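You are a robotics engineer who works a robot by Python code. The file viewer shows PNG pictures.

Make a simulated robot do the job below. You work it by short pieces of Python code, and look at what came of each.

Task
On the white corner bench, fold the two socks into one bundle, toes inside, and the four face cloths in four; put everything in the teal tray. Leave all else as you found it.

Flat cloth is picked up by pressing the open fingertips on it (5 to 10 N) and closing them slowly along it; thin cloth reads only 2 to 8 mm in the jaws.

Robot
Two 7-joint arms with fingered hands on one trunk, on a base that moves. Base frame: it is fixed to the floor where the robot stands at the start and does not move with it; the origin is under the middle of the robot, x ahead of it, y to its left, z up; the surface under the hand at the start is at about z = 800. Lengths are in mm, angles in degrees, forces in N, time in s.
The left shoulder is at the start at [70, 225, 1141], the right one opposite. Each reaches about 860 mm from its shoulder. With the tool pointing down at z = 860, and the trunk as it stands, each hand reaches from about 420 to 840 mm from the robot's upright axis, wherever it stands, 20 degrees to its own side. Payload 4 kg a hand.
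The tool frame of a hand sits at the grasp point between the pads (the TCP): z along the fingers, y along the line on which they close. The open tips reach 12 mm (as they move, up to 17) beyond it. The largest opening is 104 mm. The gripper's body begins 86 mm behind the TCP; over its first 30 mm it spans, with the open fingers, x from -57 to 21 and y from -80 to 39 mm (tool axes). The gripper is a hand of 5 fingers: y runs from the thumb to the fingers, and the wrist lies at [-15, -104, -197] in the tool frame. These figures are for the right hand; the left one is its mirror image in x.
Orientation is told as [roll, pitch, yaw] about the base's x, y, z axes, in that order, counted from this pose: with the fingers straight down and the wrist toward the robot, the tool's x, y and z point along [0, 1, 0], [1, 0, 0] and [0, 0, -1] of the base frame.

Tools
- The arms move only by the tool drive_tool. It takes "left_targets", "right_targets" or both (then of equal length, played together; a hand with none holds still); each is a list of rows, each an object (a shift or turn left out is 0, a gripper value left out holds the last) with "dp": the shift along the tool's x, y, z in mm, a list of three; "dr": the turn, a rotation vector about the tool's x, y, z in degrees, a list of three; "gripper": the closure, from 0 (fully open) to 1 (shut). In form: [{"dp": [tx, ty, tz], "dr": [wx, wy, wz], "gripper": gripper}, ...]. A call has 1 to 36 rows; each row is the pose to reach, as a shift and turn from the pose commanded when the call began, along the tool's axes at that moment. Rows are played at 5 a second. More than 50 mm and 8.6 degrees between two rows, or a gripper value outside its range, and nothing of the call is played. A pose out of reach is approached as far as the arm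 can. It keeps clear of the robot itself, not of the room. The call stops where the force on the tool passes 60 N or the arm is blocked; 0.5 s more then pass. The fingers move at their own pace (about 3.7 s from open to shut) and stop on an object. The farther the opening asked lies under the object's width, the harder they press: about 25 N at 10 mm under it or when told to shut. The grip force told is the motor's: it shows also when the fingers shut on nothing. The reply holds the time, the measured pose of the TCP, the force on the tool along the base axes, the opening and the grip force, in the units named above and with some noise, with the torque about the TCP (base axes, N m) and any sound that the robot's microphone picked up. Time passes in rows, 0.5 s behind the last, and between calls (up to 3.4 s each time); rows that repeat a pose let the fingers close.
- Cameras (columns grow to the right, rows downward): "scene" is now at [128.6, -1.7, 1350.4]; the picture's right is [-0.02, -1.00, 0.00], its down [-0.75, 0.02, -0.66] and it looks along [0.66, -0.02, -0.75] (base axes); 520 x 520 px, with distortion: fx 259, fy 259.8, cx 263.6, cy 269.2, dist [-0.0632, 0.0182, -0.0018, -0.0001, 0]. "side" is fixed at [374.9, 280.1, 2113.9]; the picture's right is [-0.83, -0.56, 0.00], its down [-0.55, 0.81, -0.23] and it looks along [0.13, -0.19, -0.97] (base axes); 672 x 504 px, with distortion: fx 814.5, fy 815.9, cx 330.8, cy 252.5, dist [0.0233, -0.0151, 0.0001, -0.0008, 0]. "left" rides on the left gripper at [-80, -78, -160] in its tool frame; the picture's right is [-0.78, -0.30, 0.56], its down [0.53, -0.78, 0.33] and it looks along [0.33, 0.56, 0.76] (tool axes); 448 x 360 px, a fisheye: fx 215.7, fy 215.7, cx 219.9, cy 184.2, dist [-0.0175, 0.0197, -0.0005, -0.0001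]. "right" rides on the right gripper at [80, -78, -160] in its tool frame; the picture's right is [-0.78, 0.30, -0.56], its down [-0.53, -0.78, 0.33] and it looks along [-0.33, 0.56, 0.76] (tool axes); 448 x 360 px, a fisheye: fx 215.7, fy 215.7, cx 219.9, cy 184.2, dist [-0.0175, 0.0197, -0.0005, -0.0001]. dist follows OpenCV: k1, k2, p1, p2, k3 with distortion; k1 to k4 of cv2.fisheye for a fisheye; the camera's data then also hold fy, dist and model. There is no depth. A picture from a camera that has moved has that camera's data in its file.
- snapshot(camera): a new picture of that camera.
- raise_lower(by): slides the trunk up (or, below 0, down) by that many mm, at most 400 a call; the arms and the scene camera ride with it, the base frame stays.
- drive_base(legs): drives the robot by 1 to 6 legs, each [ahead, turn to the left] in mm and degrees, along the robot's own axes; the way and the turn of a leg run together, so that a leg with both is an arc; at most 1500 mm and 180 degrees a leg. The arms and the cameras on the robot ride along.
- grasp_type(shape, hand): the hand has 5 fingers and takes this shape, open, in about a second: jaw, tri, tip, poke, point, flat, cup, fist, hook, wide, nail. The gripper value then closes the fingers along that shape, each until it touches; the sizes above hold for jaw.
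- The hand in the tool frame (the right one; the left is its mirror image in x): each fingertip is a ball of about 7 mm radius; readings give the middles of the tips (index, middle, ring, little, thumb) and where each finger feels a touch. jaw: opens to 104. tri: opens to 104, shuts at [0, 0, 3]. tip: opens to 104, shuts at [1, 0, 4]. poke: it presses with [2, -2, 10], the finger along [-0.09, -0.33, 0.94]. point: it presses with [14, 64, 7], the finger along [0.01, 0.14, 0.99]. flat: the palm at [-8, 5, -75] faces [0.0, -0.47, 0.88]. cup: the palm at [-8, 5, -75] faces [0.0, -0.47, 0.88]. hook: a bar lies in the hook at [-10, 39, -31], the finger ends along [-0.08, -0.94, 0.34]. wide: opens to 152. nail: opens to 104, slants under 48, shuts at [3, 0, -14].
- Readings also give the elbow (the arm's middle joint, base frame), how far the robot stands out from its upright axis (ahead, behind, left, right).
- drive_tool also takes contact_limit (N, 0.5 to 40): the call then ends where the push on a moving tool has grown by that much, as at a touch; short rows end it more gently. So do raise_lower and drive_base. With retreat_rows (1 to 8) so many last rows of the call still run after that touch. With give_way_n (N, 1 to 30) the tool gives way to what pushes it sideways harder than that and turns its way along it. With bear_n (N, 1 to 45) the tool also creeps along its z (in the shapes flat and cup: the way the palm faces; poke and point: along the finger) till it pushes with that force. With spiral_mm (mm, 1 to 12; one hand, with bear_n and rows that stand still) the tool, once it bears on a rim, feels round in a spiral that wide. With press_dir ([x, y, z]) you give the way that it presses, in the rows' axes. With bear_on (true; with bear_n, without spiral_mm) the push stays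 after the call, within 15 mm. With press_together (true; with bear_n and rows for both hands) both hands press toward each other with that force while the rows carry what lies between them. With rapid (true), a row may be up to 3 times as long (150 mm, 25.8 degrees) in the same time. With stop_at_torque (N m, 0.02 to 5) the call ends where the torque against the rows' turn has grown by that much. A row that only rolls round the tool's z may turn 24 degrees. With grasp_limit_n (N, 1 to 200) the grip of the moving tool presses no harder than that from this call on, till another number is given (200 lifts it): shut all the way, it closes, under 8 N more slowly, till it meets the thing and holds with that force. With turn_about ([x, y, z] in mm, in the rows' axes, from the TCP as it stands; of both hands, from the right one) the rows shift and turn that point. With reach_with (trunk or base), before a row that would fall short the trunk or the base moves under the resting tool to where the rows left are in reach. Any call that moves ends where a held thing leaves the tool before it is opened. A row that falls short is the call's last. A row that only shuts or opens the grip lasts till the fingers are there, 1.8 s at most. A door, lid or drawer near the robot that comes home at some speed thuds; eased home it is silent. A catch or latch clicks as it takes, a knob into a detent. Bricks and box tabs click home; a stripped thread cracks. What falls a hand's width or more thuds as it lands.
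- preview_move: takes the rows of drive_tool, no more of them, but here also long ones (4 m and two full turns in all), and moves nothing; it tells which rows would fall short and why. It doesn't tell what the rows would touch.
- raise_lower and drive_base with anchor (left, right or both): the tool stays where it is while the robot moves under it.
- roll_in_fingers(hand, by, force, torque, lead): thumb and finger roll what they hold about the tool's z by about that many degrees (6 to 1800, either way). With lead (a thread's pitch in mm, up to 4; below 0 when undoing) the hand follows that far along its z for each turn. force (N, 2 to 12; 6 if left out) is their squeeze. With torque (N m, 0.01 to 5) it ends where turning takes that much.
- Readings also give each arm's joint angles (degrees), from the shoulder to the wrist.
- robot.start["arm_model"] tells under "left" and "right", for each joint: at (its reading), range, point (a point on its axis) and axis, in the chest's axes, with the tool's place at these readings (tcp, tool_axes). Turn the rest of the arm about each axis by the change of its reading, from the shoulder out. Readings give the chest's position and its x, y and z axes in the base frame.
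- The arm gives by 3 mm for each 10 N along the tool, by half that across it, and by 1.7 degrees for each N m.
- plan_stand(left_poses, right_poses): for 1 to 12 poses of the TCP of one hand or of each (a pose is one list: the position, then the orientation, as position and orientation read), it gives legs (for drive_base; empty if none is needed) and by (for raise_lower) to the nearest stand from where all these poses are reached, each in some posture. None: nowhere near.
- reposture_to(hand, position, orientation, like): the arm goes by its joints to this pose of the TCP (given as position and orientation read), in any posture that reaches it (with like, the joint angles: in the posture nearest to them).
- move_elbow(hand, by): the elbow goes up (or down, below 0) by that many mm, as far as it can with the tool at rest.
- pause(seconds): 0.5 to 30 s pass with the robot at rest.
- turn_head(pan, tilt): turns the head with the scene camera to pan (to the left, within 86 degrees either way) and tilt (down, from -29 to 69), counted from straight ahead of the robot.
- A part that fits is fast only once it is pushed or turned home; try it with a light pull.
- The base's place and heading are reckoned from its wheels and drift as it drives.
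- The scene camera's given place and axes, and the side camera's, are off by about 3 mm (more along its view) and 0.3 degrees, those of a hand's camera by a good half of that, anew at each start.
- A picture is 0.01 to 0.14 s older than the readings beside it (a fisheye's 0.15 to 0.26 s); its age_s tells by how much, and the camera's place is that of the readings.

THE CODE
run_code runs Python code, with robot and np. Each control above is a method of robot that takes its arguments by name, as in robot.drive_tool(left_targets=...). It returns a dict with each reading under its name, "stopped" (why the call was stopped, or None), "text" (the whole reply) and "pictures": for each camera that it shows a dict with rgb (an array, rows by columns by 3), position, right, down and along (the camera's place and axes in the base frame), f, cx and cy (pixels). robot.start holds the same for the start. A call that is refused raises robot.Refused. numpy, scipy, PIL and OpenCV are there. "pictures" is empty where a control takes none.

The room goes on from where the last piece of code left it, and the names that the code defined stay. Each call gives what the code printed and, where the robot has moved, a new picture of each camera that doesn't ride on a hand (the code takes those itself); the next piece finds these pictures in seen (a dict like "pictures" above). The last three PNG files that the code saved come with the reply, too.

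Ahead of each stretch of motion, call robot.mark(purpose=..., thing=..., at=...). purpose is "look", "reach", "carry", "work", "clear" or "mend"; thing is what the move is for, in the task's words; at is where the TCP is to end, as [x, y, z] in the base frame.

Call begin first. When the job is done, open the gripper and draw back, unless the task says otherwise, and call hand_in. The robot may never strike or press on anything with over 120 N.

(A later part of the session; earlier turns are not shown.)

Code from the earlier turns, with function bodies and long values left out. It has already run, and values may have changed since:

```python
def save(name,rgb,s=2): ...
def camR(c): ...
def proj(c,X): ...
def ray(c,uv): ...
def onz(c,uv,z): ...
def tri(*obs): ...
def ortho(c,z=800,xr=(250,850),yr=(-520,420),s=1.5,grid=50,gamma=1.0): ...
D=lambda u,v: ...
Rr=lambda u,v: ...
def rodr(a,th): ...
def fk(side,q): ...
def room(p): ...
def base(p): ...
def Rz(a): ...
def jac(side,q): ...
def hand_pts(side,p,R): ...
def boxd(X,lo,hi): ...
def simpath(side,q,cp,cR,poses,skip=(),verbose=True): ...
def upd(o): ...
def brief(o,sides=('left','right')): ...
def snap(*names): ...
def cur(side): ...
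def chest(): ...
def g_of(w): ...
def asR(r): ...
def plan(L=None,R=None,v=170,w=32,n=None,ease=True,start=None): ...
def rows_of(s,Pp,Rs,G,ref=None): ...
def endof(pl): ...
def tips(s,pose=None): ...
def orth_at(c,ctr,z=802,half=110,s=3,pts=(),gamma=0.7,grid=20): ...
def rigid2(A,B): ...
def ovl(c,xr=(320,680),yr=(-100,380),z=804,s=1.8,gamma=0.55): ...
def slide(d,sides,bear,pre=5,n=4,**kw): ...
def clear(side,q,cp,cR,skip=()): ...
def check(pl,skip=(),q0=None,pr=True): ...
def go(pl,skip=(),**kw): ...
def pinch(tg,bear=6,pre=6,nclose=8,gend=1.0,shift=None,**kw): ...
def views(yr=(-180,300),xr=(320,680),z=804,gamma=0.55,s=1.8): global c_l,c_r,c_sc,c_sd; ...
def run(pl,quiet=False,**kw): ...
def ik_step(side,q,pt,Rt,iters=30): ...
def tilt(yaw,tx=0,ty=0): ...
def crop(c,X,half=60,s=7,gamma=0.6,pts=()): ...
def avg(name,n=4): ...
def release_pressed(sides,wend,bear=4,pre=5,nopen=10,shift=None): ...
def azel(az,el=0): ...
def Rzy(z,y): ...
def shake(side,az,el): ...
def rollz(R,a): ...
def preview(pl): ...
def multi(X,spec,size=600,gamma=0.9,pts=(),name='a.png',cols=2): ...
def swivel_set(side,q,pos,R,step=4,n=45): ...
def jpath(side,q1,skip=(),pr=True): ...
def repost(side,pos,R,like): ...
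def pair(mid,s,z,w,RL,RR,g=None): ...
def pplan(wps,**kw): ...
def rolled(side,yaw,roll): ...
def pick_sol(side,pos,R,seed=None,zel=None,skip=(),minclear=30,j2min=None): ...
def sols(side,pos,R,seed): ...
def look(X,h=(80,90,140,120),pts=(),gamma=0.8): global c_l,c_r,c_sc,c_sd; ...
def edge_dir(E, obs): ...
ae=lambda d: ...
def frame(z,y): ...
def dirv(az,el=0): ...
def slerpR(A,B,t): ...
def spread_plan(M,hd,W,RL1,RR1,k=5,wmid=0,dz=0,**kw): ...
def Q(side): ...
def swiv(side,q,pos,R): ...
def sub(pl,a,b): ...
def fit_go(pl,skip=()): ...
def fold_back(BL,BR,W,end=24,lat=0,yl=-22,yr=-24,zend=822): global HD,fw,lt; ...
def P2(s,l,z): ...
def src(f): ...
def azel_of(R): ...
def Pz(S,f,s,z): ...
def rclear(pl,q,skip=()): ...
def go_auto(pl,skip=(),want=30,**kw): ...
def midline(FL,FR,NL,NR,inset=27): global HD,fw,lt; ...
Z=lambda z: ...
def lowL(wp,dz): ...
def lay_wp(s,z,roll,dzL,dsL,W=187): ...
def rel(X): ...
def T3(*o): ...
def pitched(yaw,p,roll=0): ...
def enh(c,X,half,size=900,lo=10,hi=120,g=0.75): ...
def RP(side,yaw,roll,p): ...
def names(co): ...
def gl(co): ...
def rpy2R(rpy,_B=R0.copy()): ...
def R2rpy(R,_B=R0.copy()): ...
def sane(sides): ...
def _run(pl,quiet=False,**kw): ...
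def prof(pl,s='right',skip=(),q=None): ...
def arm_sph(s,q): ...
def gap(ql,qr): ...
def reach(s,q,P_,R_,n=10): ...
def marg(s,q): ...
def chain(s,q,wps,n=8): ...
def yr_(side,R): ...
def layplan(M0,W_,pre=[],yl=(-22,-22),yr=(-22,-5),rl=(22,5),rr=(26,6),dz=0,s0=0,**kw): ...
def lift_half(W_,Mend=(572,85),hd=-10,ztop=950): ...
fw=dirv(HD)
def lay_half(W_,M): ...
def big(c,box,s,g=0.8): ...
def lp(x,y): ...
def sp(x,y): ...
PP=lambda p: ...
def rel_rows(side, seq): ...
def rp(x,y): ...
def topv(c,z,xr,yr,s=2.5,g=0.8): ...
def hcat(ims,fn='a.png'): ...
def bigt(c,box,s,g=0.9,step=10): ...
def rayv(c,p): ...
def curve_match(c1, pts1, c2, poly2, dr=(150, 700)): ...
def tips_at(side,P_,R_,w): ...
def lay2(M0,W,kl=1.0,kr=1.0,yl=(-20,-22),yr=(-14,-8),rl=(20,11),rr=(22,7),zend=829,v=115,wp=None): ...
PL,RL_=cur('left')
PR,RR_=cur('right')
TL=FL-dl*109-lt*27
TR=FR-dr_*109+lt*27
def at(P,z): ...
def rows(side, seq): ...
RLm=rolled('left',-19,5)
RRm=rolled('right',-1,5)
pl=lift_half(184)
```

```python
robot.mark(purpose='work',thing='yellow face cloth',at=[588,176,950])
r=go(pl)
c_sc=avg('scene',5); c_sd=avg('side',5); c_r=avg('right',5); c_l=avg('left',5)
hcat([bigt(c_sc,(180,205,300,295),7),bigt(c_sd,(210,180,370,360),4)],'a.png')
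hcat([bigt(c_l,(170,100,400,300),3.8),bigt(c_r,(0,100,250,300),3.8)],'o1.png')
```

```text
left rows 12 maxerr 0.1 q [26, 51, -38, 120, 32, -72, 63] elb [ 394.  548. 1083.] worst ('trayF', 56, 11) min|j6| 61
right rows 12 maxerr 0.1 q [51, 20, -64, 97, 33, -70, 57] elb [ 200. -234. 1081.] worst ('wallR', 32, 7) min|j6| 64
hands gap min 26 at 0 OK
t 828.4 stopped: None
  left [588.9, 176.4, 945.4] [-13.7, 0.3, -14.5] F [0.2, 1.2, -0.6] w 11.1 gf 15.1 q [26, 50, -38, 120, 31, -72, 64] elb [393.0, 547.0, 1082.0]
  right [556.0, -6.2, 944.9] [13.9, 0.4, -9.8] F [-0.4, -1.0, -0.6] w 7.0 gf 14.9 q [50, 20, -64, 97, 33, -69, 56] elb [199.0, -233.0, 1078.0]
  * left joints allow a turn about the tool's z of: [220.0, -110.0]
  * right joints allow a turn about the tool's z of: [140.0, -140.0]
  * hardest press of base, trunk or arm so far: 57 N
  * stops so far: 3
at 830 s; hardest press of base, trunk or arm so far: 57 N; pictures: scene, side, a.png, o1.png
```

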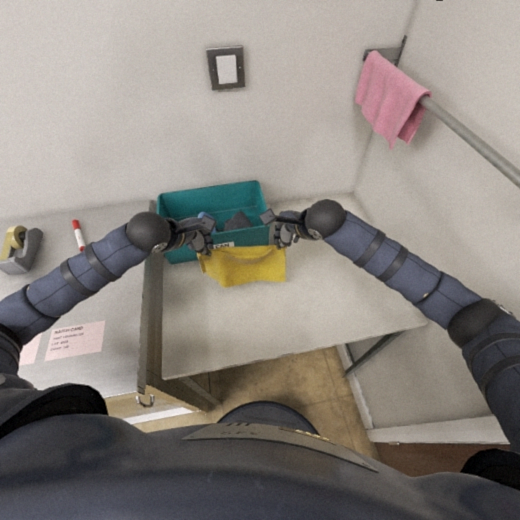

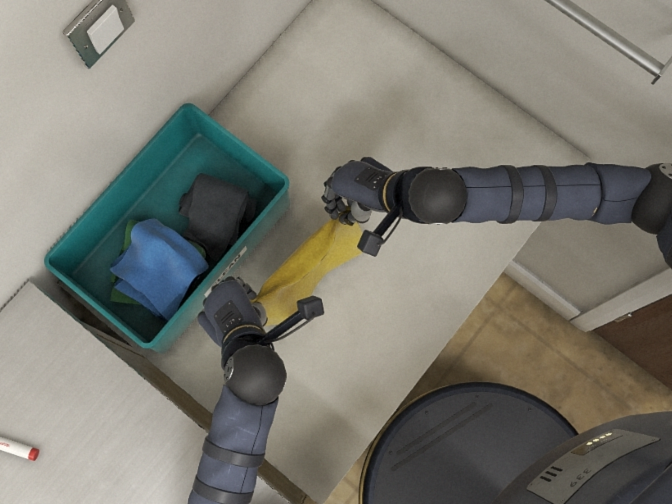

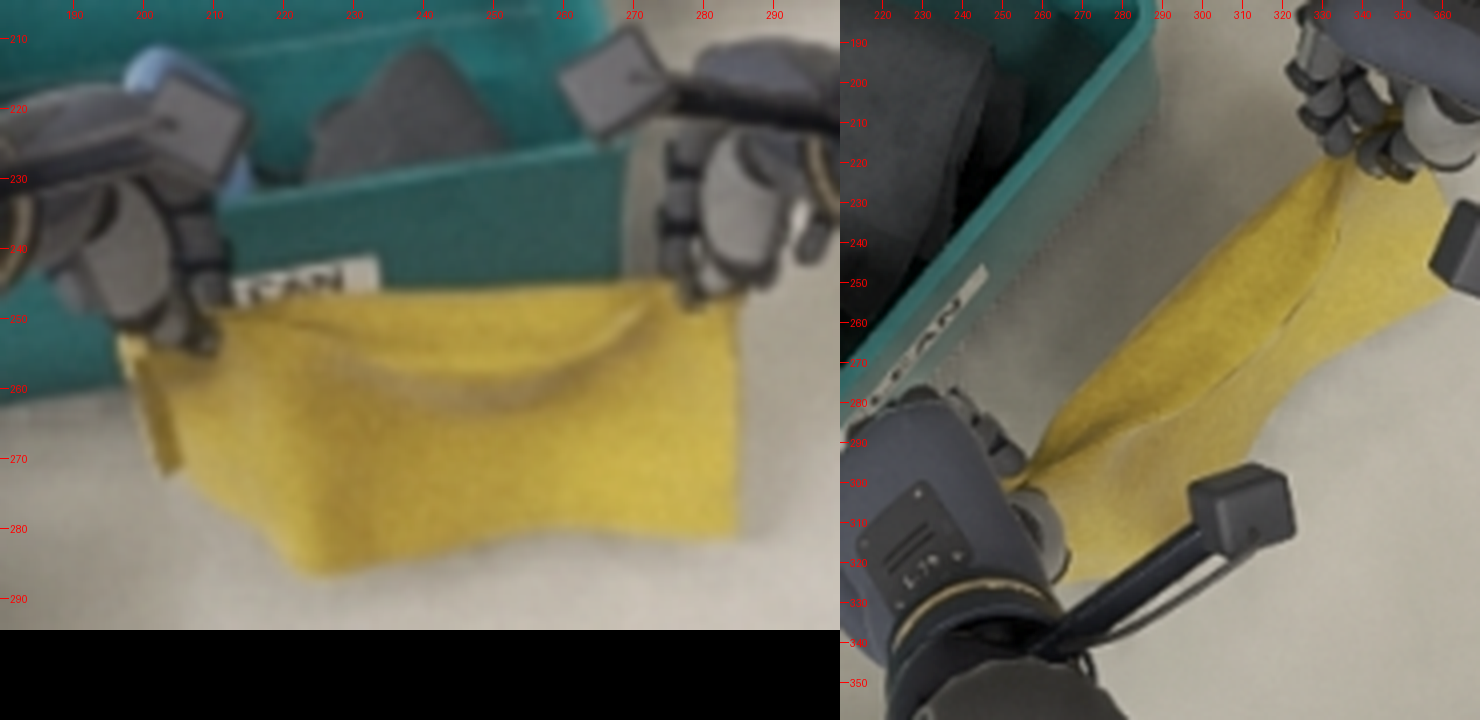

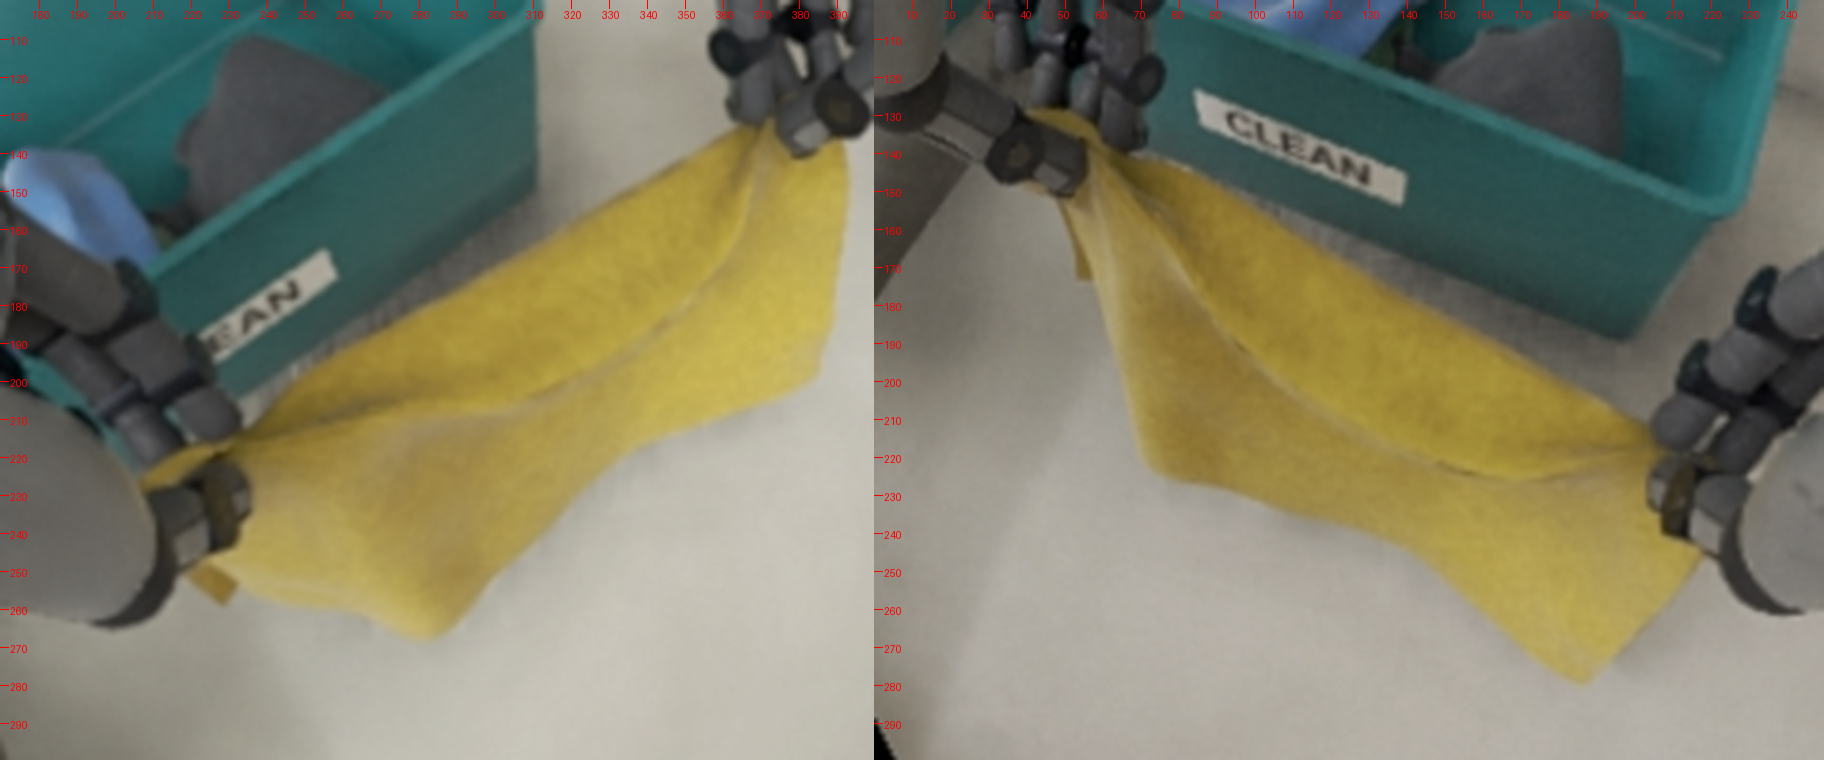

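```python
for nm,obs in [('near bend',[(c_sc,(225,286.5)),(c_l,(283,268)),(c_r,(73,224))]),('D?',[(c_sc,(203,272.5)),(c_l,(228.5,259)),(c_r,(53.5,173))]),('B',[(c_sc,(285,281.3)),(c_l,(385,199)),(c_r,(187,280))]),('mid near',[(c_sc,(260,280)),(c_l,(335,219))])]:
    X,e=tri(*obs); print(nm,np.round(X),np.round(e,1))
hcat([bigt(c_sc,(188,240,238,295),14,0.8),bigt(c_l,(205,225,295,280),10,0.9)],'a.png')
```

```text
near bend [538. 156. 833.] [1.2 3.5 1.9]
D? [588. 206. 856.] [0.5 1.6 0.9]
B [510. -16. 828.] [1.  1.3 0.8]
mid near [549.  51. 803.] [1.6 3.2]
at 830 s; hardest press of base, trunk or arm so far: 57 N; pictures: a.png
```

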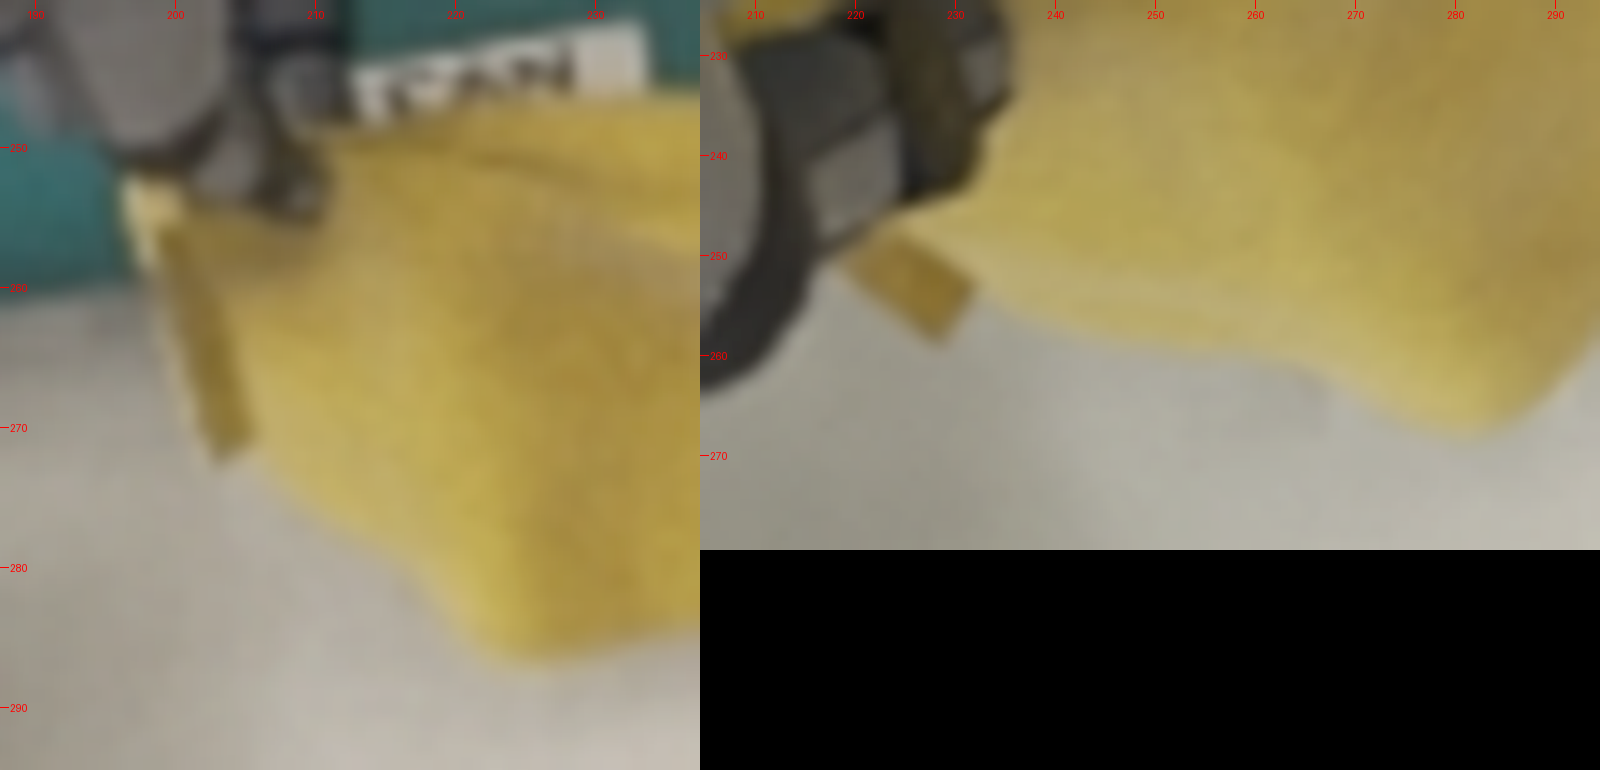

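```python
PL,RL_=cur('left'); PR,RR_=cur('right')
up=np.array([0,0,1.])
sq=[(1,-6,22),(2,-34,48),(3,-40,52),(4,-4,40),(5,0,38)]
pl={s:rows(s,[(i,P+fw*a+up*b,R_,1.0) for i,a,b in sq]) for s,P,R_ in (('left',PL,RL_),('right',PR,RR_))}
robot.mark(purpose='work',thing='yellow face cloth',at=list(np.round(PL+up*38)))
r=go(pl)
c_sc=avg('scene',5); c_sd=avg('side',5); c_r=avg('right',5); c_l=avg('left',5)
hcat([bigt(c_sc,(175,200,300,295),7),bigt(c_sd,(210,180,370,360),4)],'a.png')
hcat([bigt(c_l,(170,100,400,300),3.8),bigt(c_r,(0,100,250,300),3.8)],'o1.png')
```

```text
left rows 5 maxerr 0.1 q [30, 51, -37, 122, 35, -77, 63] elb [ 405.  545. 1093.] worst ('trayF', 71, 0) min|j6| 75
right rows 5 maxerr 0.1 q [53, 20, -62, 99, 36, -74, 56] elb [ 209. -237. 1093.] worst ('wallR', 20, 2) min|j6| 73
hands gap min 57 at 0 OK
t 831.1 stopped: None
  left [589.4, 175.7, 982.7] [-13.7, 0.6, -14.6] F [0.7, 0.6, -0.9] w 11.1 gf 14.1 q [30, 51, -36, 122, 36, -77, 63] elb [405.0, 544.0, 1091.0]
  right [556.3, -6.4, 982.8] [13.9, 0.4, -9.8] F [-1.4, -2.9, -0.3] w 7.0 gf 15.4 q [54, 20, -62, 99, 36, -74, 56] elb [209.0, -238.0, 1094.0]
  * left joints allow a turn about the tool's z of: [220.0, -110.0]
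  * right joints allow a turn about the tool's z of: [150.0, -150.0]
  * hardest press of base, trunk or arm so far: 57 N
  * stops so far: 3
at 832 s; hardest press of base, trunk or arm so far: 57 N; pictures: scene, side, a.png, o1.png
```

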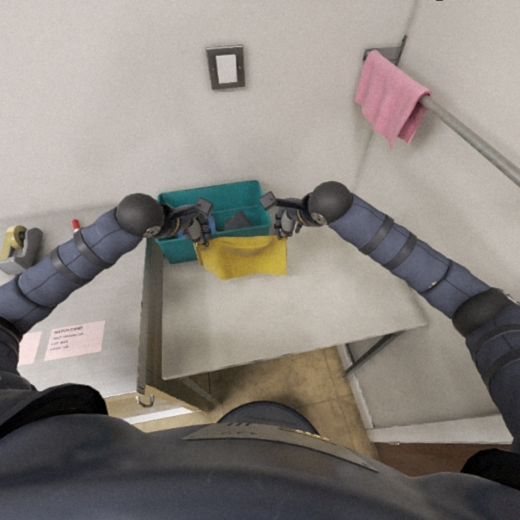

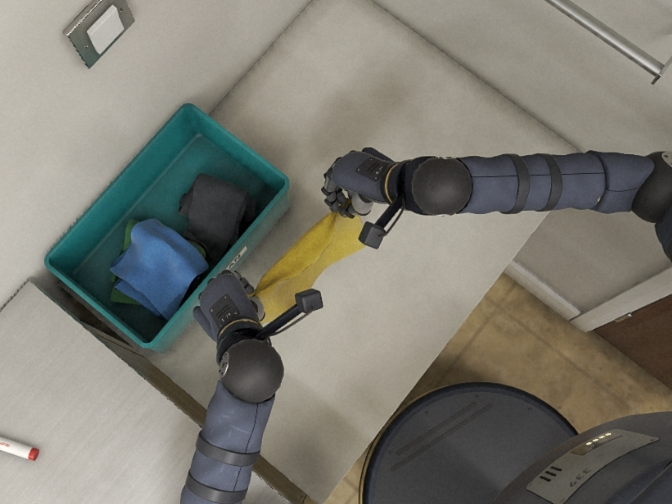

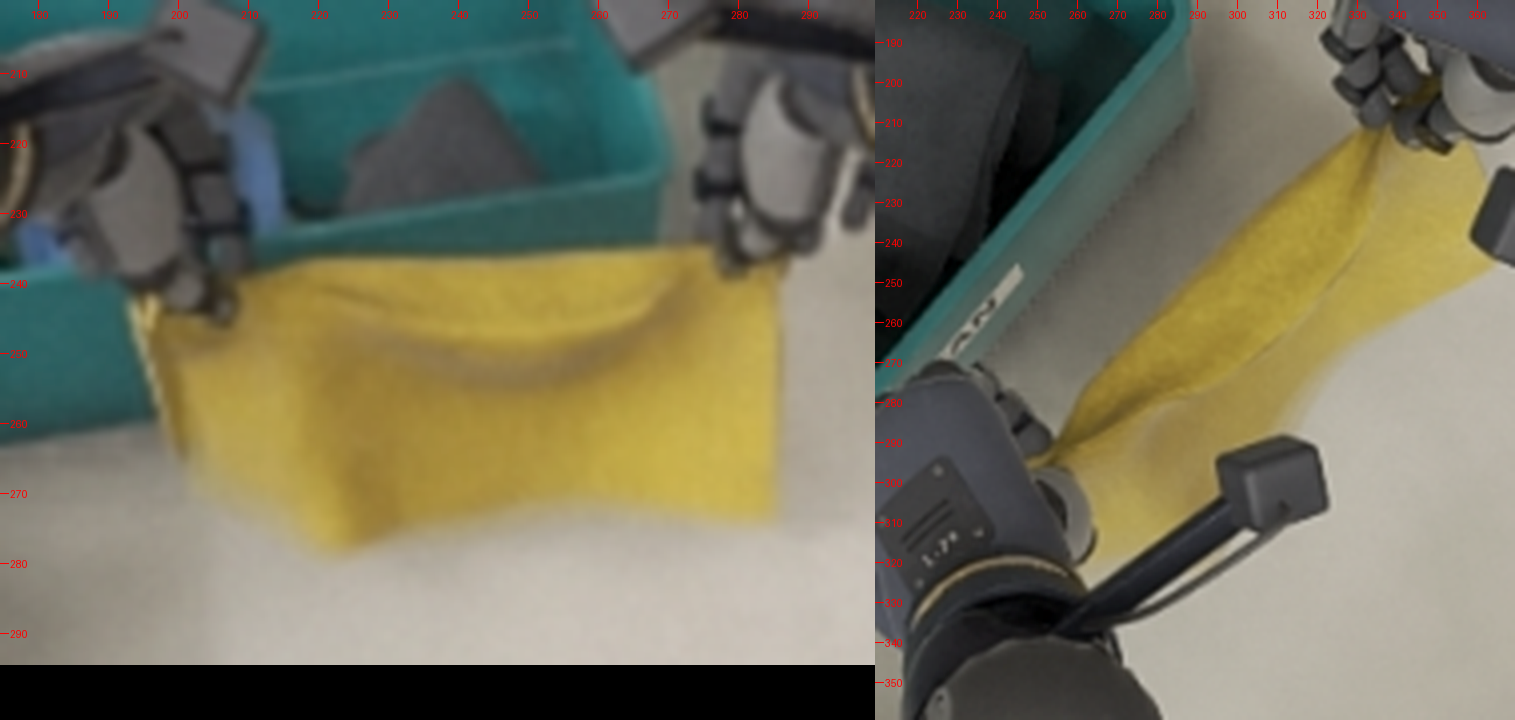

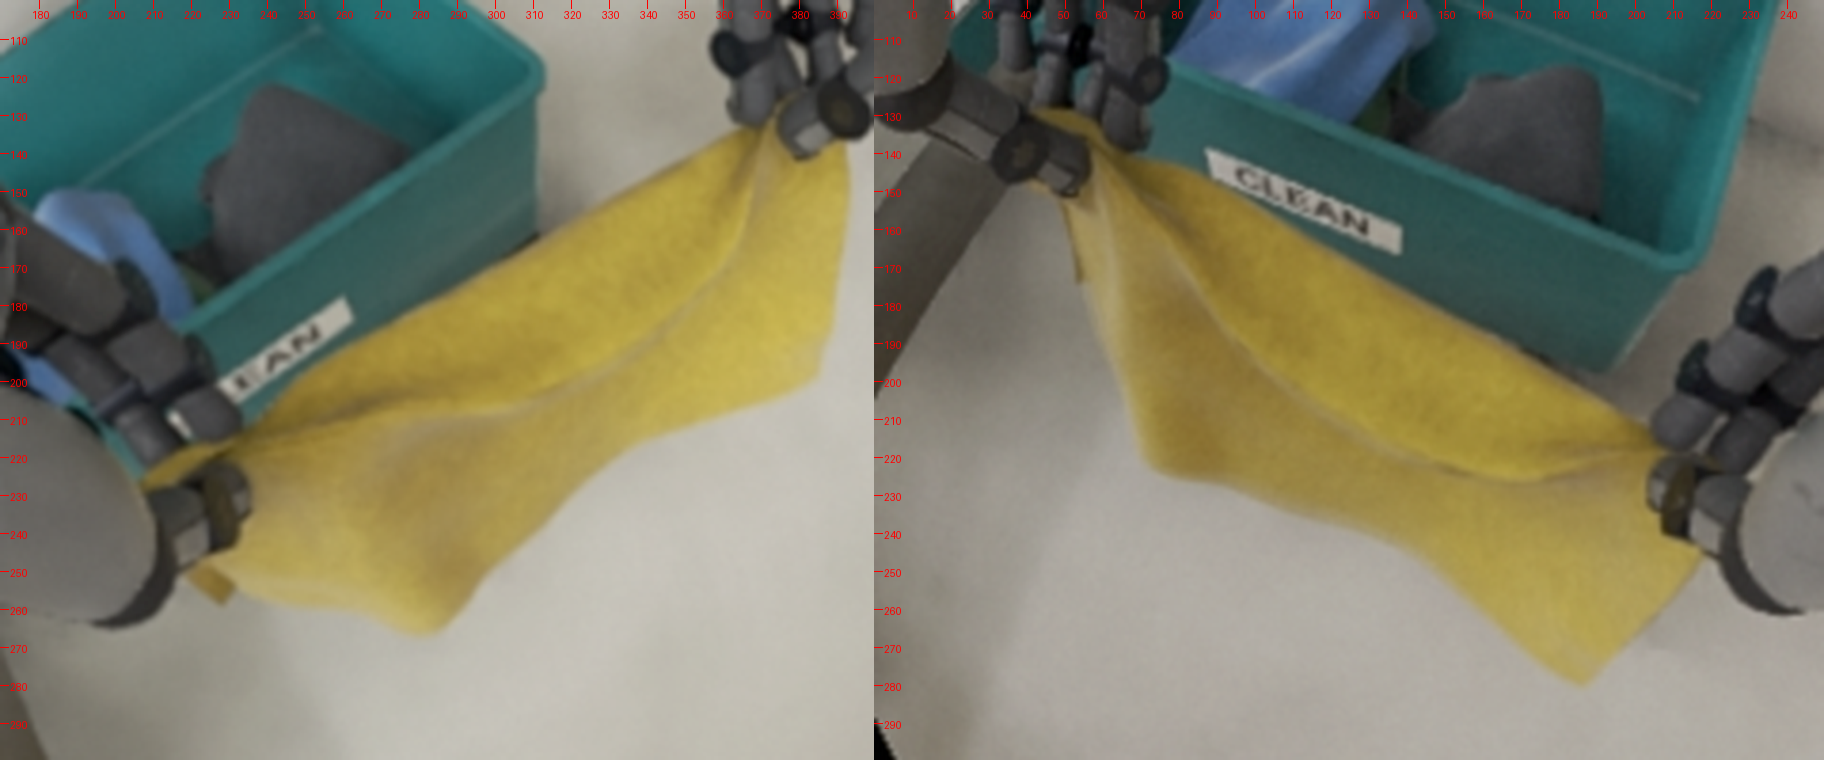

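```python
Mh=np.array([573,85,0.])
pl=lay_half(185,Mh)
check(pl); print(np.round(np.c_[pl['left'][0],pl['right'][0]]))
```

```text
left rows 15 maxerr 0.1 q [3, 50, -48, 127, 1, -66, 70] elb [ 316.  580. 1051.] worst ('trayF', 35, 3) min|j6| 66
right rows 15 maxerr 0.1 q [33, 27, -76, 112, 7, -71, 68] elb [ 110. -234. 1021.] worst ('wallR', 27, 14) min|j6| 68
hands gap min 18 at 14 OK
[[592. 175. 975. 558.  -7. 975.]
 [597. 174. 961. 560.  -7. 961.]
 [600. 174. 944. 561.  -7. 944.]
 [600. 174. 930. 562.  -7. 930.]
 [589. 176. 920. 550.  -5. 920.]
 [569. 180. 912. 531.  -1. 912.]
 [554. 184. 903. 515.   3. 903.]
 [539. 187. 893. 500.   6. 893.]
 [525. 190. 882. 486.   9. 882.]
 [511. 193. 869. 473.  12. 869.]
 [498. 196. 857. 460.  15. 857.]
 [485. 198. 844. 446.  17. 844.]
 [471. 201. 834. 433.  20. 834.]
 [461. 203. 829. 422.  23. 829.]
 [455. 205. 827. 417.  24. 827.]]
at 832 s; hardest press of base, trunk or arm so far: 57 N; pictures: none, as the robot has not moved
```

```python
robot.mark(purpose='work',thing='yellow face cloth',at=[455,205,827])
r=go(pl)
views(yr=(-80,320),xr=(330,690),gamma=1.0,s=2.2)
```

```text
left rows 15 maxerr 0.1 q [3, 50, -48, 127, 1, -66, 70] elb [ 316.  580. 1051.] worst ('trayF', 35, 3) min|j6| 66
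right rows 15 maxerr 0.1 q [33, 27, -76, 112, 7, -71, 68] elb [ 110. -234. 1021.] worst ('wallR', 27, 14) min|j6| 68
hands gap min 18 at 14 OK
t 835.9 stopped: None
  left [455.4, 205.2, 827.2] [-6.0, -0.2, -20.9] F [1.2, 0.7, 0.7] w 11.1 gf 15.3 q [3, 50, -48, 127, 1, -66, 70] elb [314.0, 580.0, 1051.0]
  right [416.5, 24.4, 827.0] [5.8, 0.0, -9.1] F [3.5, -1.7, 1.3] w 7.0 gf 15.5 q [33, 27, -76, 112, 7, -72, 68] elb [110.0, -233.1, 1021.0]
  * left joints allow a turn about the tool's z of: [60.0, -80.0]
  * right joints allow a turn about the tool's z of: [70.0, -60.0]
  * hardest press of base, trunk or arm so far: 57 N
  * stops so far: 3
at 836 s; hardest press of base, trunk or arm so far: 57 N; pictures: scene, side, hands.png, o1.png
```

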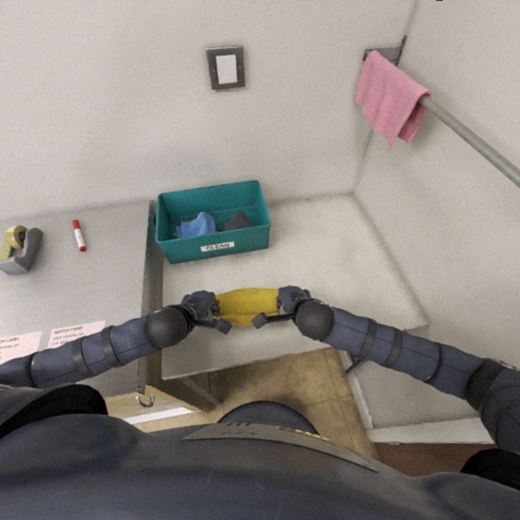

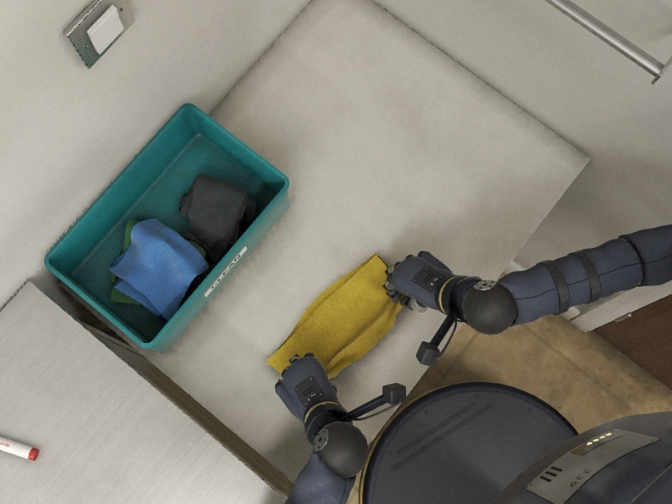

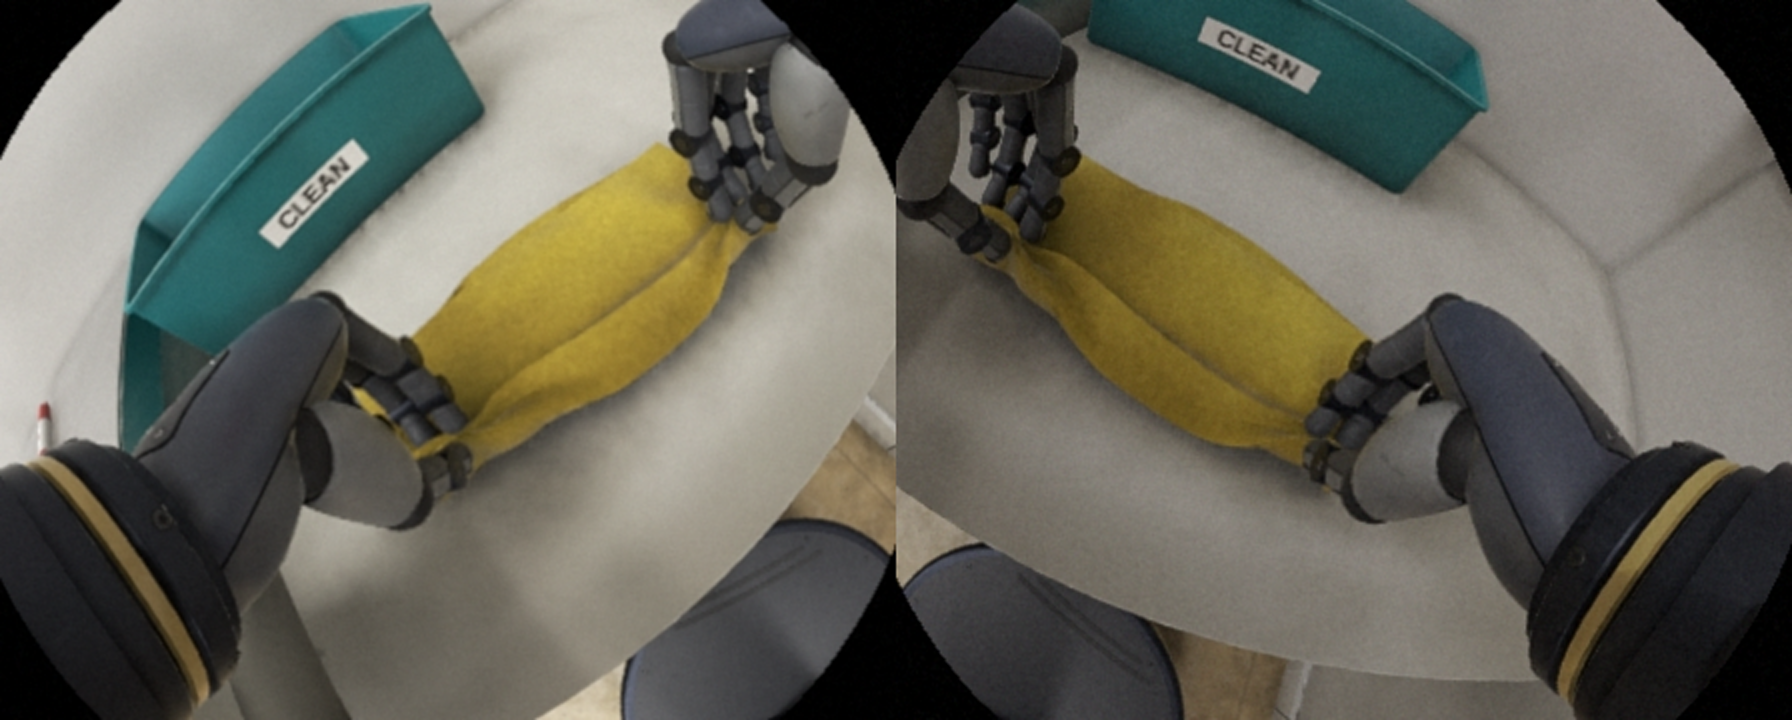

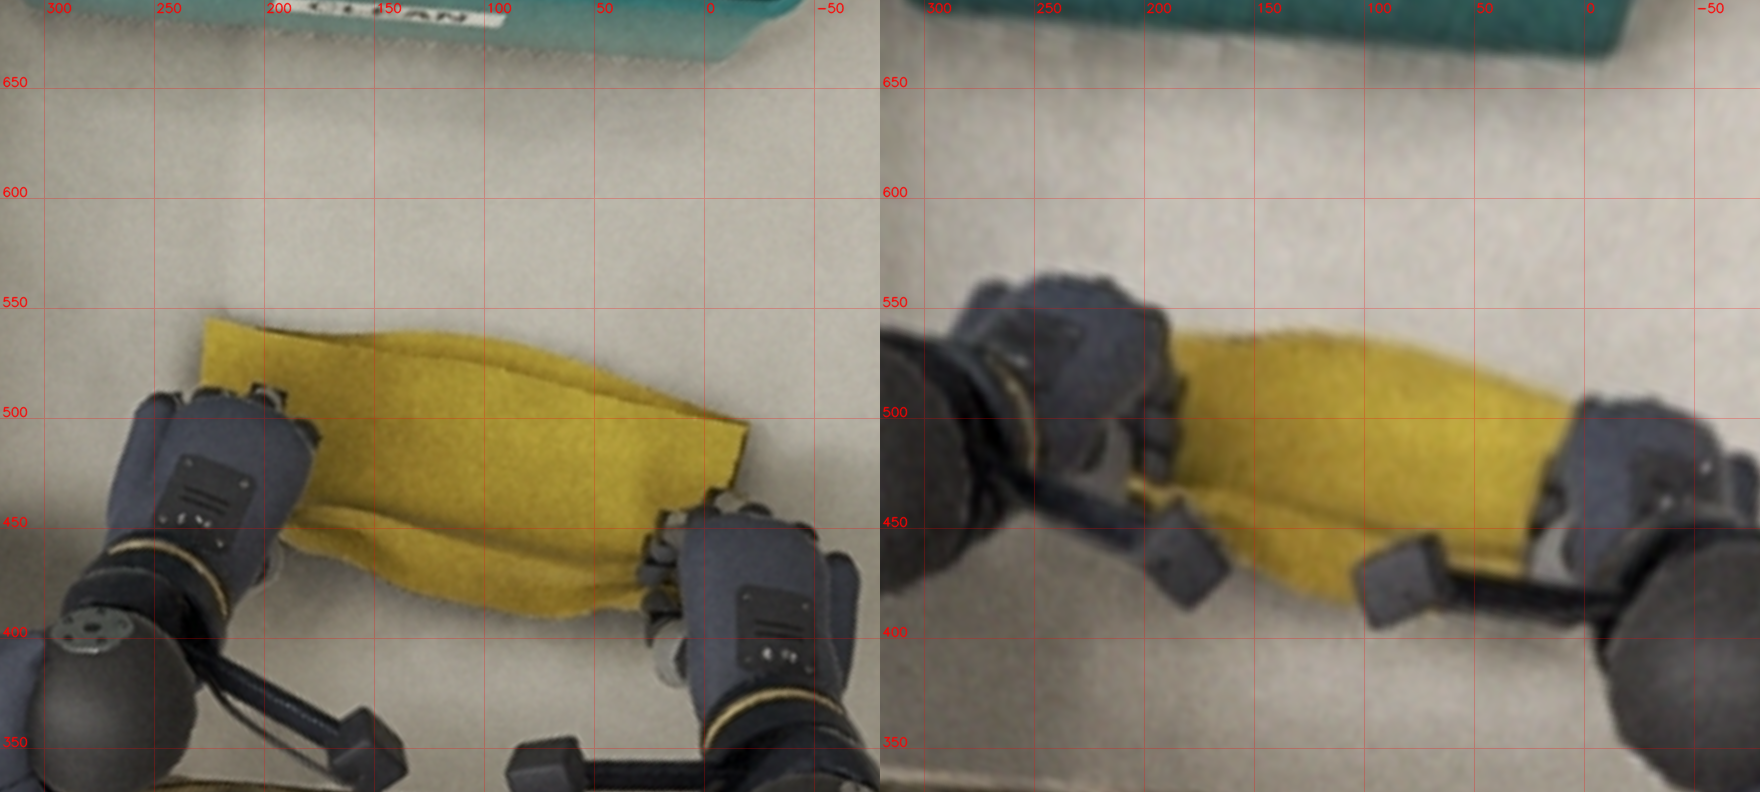

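```python
def pairwp(M,seq,W,hd=-11):
    f_=np.array([np.cos(np.radians(hd)),np.sin(np.radians(hd)),0]); l_=np.array([-f_[1],f_[0],0]); L=[];R=[]
    for s,t,z,yl,rl,yr,rr in seq:
        m=np.array([M[0],M[1],0.])+f_*s+l_*t
        L.append((at(m+l_*W/2,z),rolled('left',yl,rl),1.0)); R.append((at(m-l_*W/2,z),rolled('right',yr,rr),1.0))
    return L,R
PL,_=cur('left'); PR,_=cur('right'); Mc=(PL+PR)/2; print(Mc)
seq=[(-8,0,872,-20,10,-9,8),(-18,0,918,-19,14,-9,11),(-20,0,946,-18,16,-9,13),(-6,-2,930,-18,15,-9,12),(20,-4,910,-18,14,-9,11),(52,-7,888,-18,13,-9,10),(82,-10,866,-18,12,-9,9),(108,-13,854,-18,11,-9,9),(136,-16,852,-18,11,-9,9)]
L,R=pairwp(Mc,seq,184,-11.5)
pl=plan(L=L,R=R,v=105)
check(pl); prof(pl,'right'); prof(pl,'left'); print(np.round(np.c_[pl['left'][0],pl['right'][0]]))
```

```text
[435.95 114.8  827.1 ]
left rows 17 maxerr 11.4 q [20, 44, -43, 109, 21, -62, 60] elb [ 372.  527. 1046.] worst ('trayF', 35, 16) min|j6| 62
right rows 17 maxerr 0.1 q [45, 20, -69, 89, 24, -60, 55] elb [ 181. -223. 1053.] worst ('wallR', 2, 6) min|j6| 60
hands gap min 20 at 0 NOT OK
[('wallR', 28), ('wallR', 27), ('wallR', 23), ('wallR', 19), ('wallR', 14), ('wallR', 9), ('wallR', 5), ('wallR', 2), ('wallR', 5), ('wallR', 8), ('wallR', 13), ('wallR', 17), ('wallR', 22), ('wallR', 28), ('wallR', 34), ('wallR', 39), ('wallR', 43), ('wallR', 45)]
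[('count', 65), ('count', 69), ('count', 75), ('count', 84), ('count', 93), ('count', 103), ('count', 109), ('count', 112), ('count', 105), ('count', 98), ('count', 91), ('count', 84), ('count', 77), ('count', 71), ('count', 66), ('trayF', 55), ('trayF', 42), ('trayF', 35)]
[[454. 205. 834. 416.  25. 834.]
 [452. 206. 847. 414.  25. 847.]
 [448. 206. 866. 411.  26. 866.]
 [443. 207. 887. 407.  27. 887.]
 [438. 208. 907. 402.  28. 907.]
 [436. 209. 929. 399.  28. 929.]
 [435. 209. 946. 398.  29. 946.]
 [449. 204. 929. 412.  24. 929.]
 [465. 199. 916. 428.  19. 916.]
 [481. 195. 904. 444.  14. 904.]
 [498. 190. 892. 461.   9. 892.]
 [514. 185. 880. 477.   4. 880.]
 [530. 180. 868. 493.  -1. 868.]
 [547. 174. 857. 511.  -6. 857.]
 [565. 168. 853. 528. -12. 853.]
 [578. 164. 852. 541. -16. 852.]
 [584. 162. 852. 548. -18. 852.]]
at 836 s; hardest press of base, trunk or arm so far: 57 N; pictures: none, as the robot has not moved
```

```python
seq=[(0,0,872,-20,7,-11,6),(4,0,918,-20,8,-13,6),(8,0,946,-20,9,-14,7),(22,0,928,-19,9,-13,7),(46,-2,908,-18,10,-12,8),(74,-5,886,-18,10,-11,8),(100,-8,865,-18,11,-10,9),(122,-11,854,-18,11,-9,9),(142,-14,852,-18,11,-9,9)]
L,R=pairwp(Mc,seq,184,-11.5)
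pl=plan(L=L,R=R,v=105)
check(pl); prof(pl,'right'); prof(pl,'left')
print(preview(pl))
```

```text
left rows 16 maxerr 0.1 q [20, 44, -43, 108, 22, -61, 59] elb [ 374.  525. 1046.] worst ('trayF', 29, 15) min|j6| 61
right rows 16 maxerr 0.1 q [45, 19, -68, 88, 24, -60, 54] elb [ 184. -217. 1052.] worst ('wallR', 27, 1) min|j6| 60
hands gap min 16 at 3 OK
[('wallR', 28), ('wallR', 28), ('wallR', 27), ('wallR', 27), ('wallR', 27), ('wallR', 28), ('wallR', 29), ('wallR', 29), ('wallR', 29), ('wallR', 29), ('wallR', 31), ('wallR', 34), ('wallR', 37), ('wallR', 40), ('wallR', 45), ('wallR', 49), ('wallR', 51)]
[('count', 65), ('count', 68), ('count', 72), ('count', 77), ('count', 82), ('count', 88), ('count', 94), ('count', 97), ('count', 92), ('count', 87), ('count', 82), ('count', 76), ('count', 72), ('trayF', 66), ('trayF', 48), ('trayF', 36), ('trayF', 29)]
preview: every row is in reach
True
at 836 s; hardest press of base, trunk or arm so far: 57 N; pictures: scene, side
```

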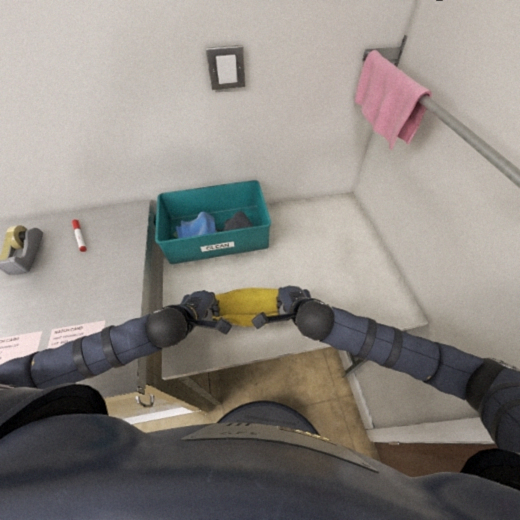

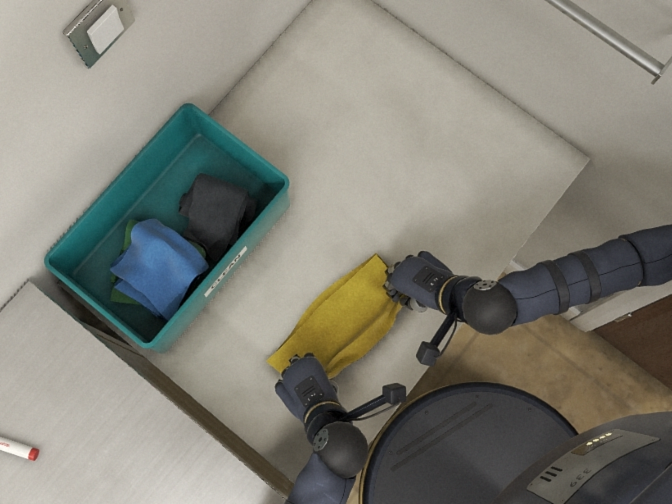

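```python
seq=[(0,0,872,-20,8,-11,7),(2,0,920,-20,9,-13,7),(6,0,950,-20,10,-14,8),(26,0,932,-19,10,-13,8),(50,-3,916,-18,10,-12,8),(78,-6,899,-18,10,-11,8),(104,-9,882,-18,11,-10,9),(125,-12,869,-18,11,-9,9),(142,-14,864,-18,11,-9,9)]
L,R=pairwp(Mc,seq,184,-11.5)
pl=plan(L=L,R=R,v=105)
robot.mark(purpose='mend',thing='yellow face cloth',at=list(np.round(L[-1][0])))
r=go(pl)
views(yr=(-80,320),xr=(330,690),gamma=1.0,s=2.2)
```

```text
left rows 16 maxerr 0.2 q [21, 44, -42, 110, 23, -63, 59] elb [ 376.  527. 1049.] worst ('trayF', 29, 15) min|j6| 63
right rows 16 maxerr 0.1 q [45, 19, -68, 89, 25, -62, 54] elb [ 186. -219. 1055.] worst ('wallR', 25, 2) min|j6| 62
hands gap min 18 at 0 OK
t 839.5 stopped: None
  left [590.7, 162.6, 863.8] [-10.7, 0.2, -18.3] F [0.0, 1.1, 0.3] w 11.1 gf 14.9 q [22, 44, -43, 110, 23, -63, 58] elb [378.0, 526.0, 1050.0]
  right [554.8, -18.0, 863.8] [9.1, 0.0, -8.7] F [-0.7, 0.2, -0.5] w 7.0 gf 14.7 q [46, 19, -68, 89, 26, -62, 54] elb [186.0, -221.0, 1056.0]
  * left joints allow a turn about the tool's z of: [210.0, -120.0]
  * right joints allow a turn about the tool's z of: [100.0, -120.0]
  * hardest press of base, trunk or arm so far: 57 N
  * stops so far: 3
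at 840 s; hardest press of base, trunk or arm so far: 57 N; pictures: scene, side, hands.png, o1.png
```

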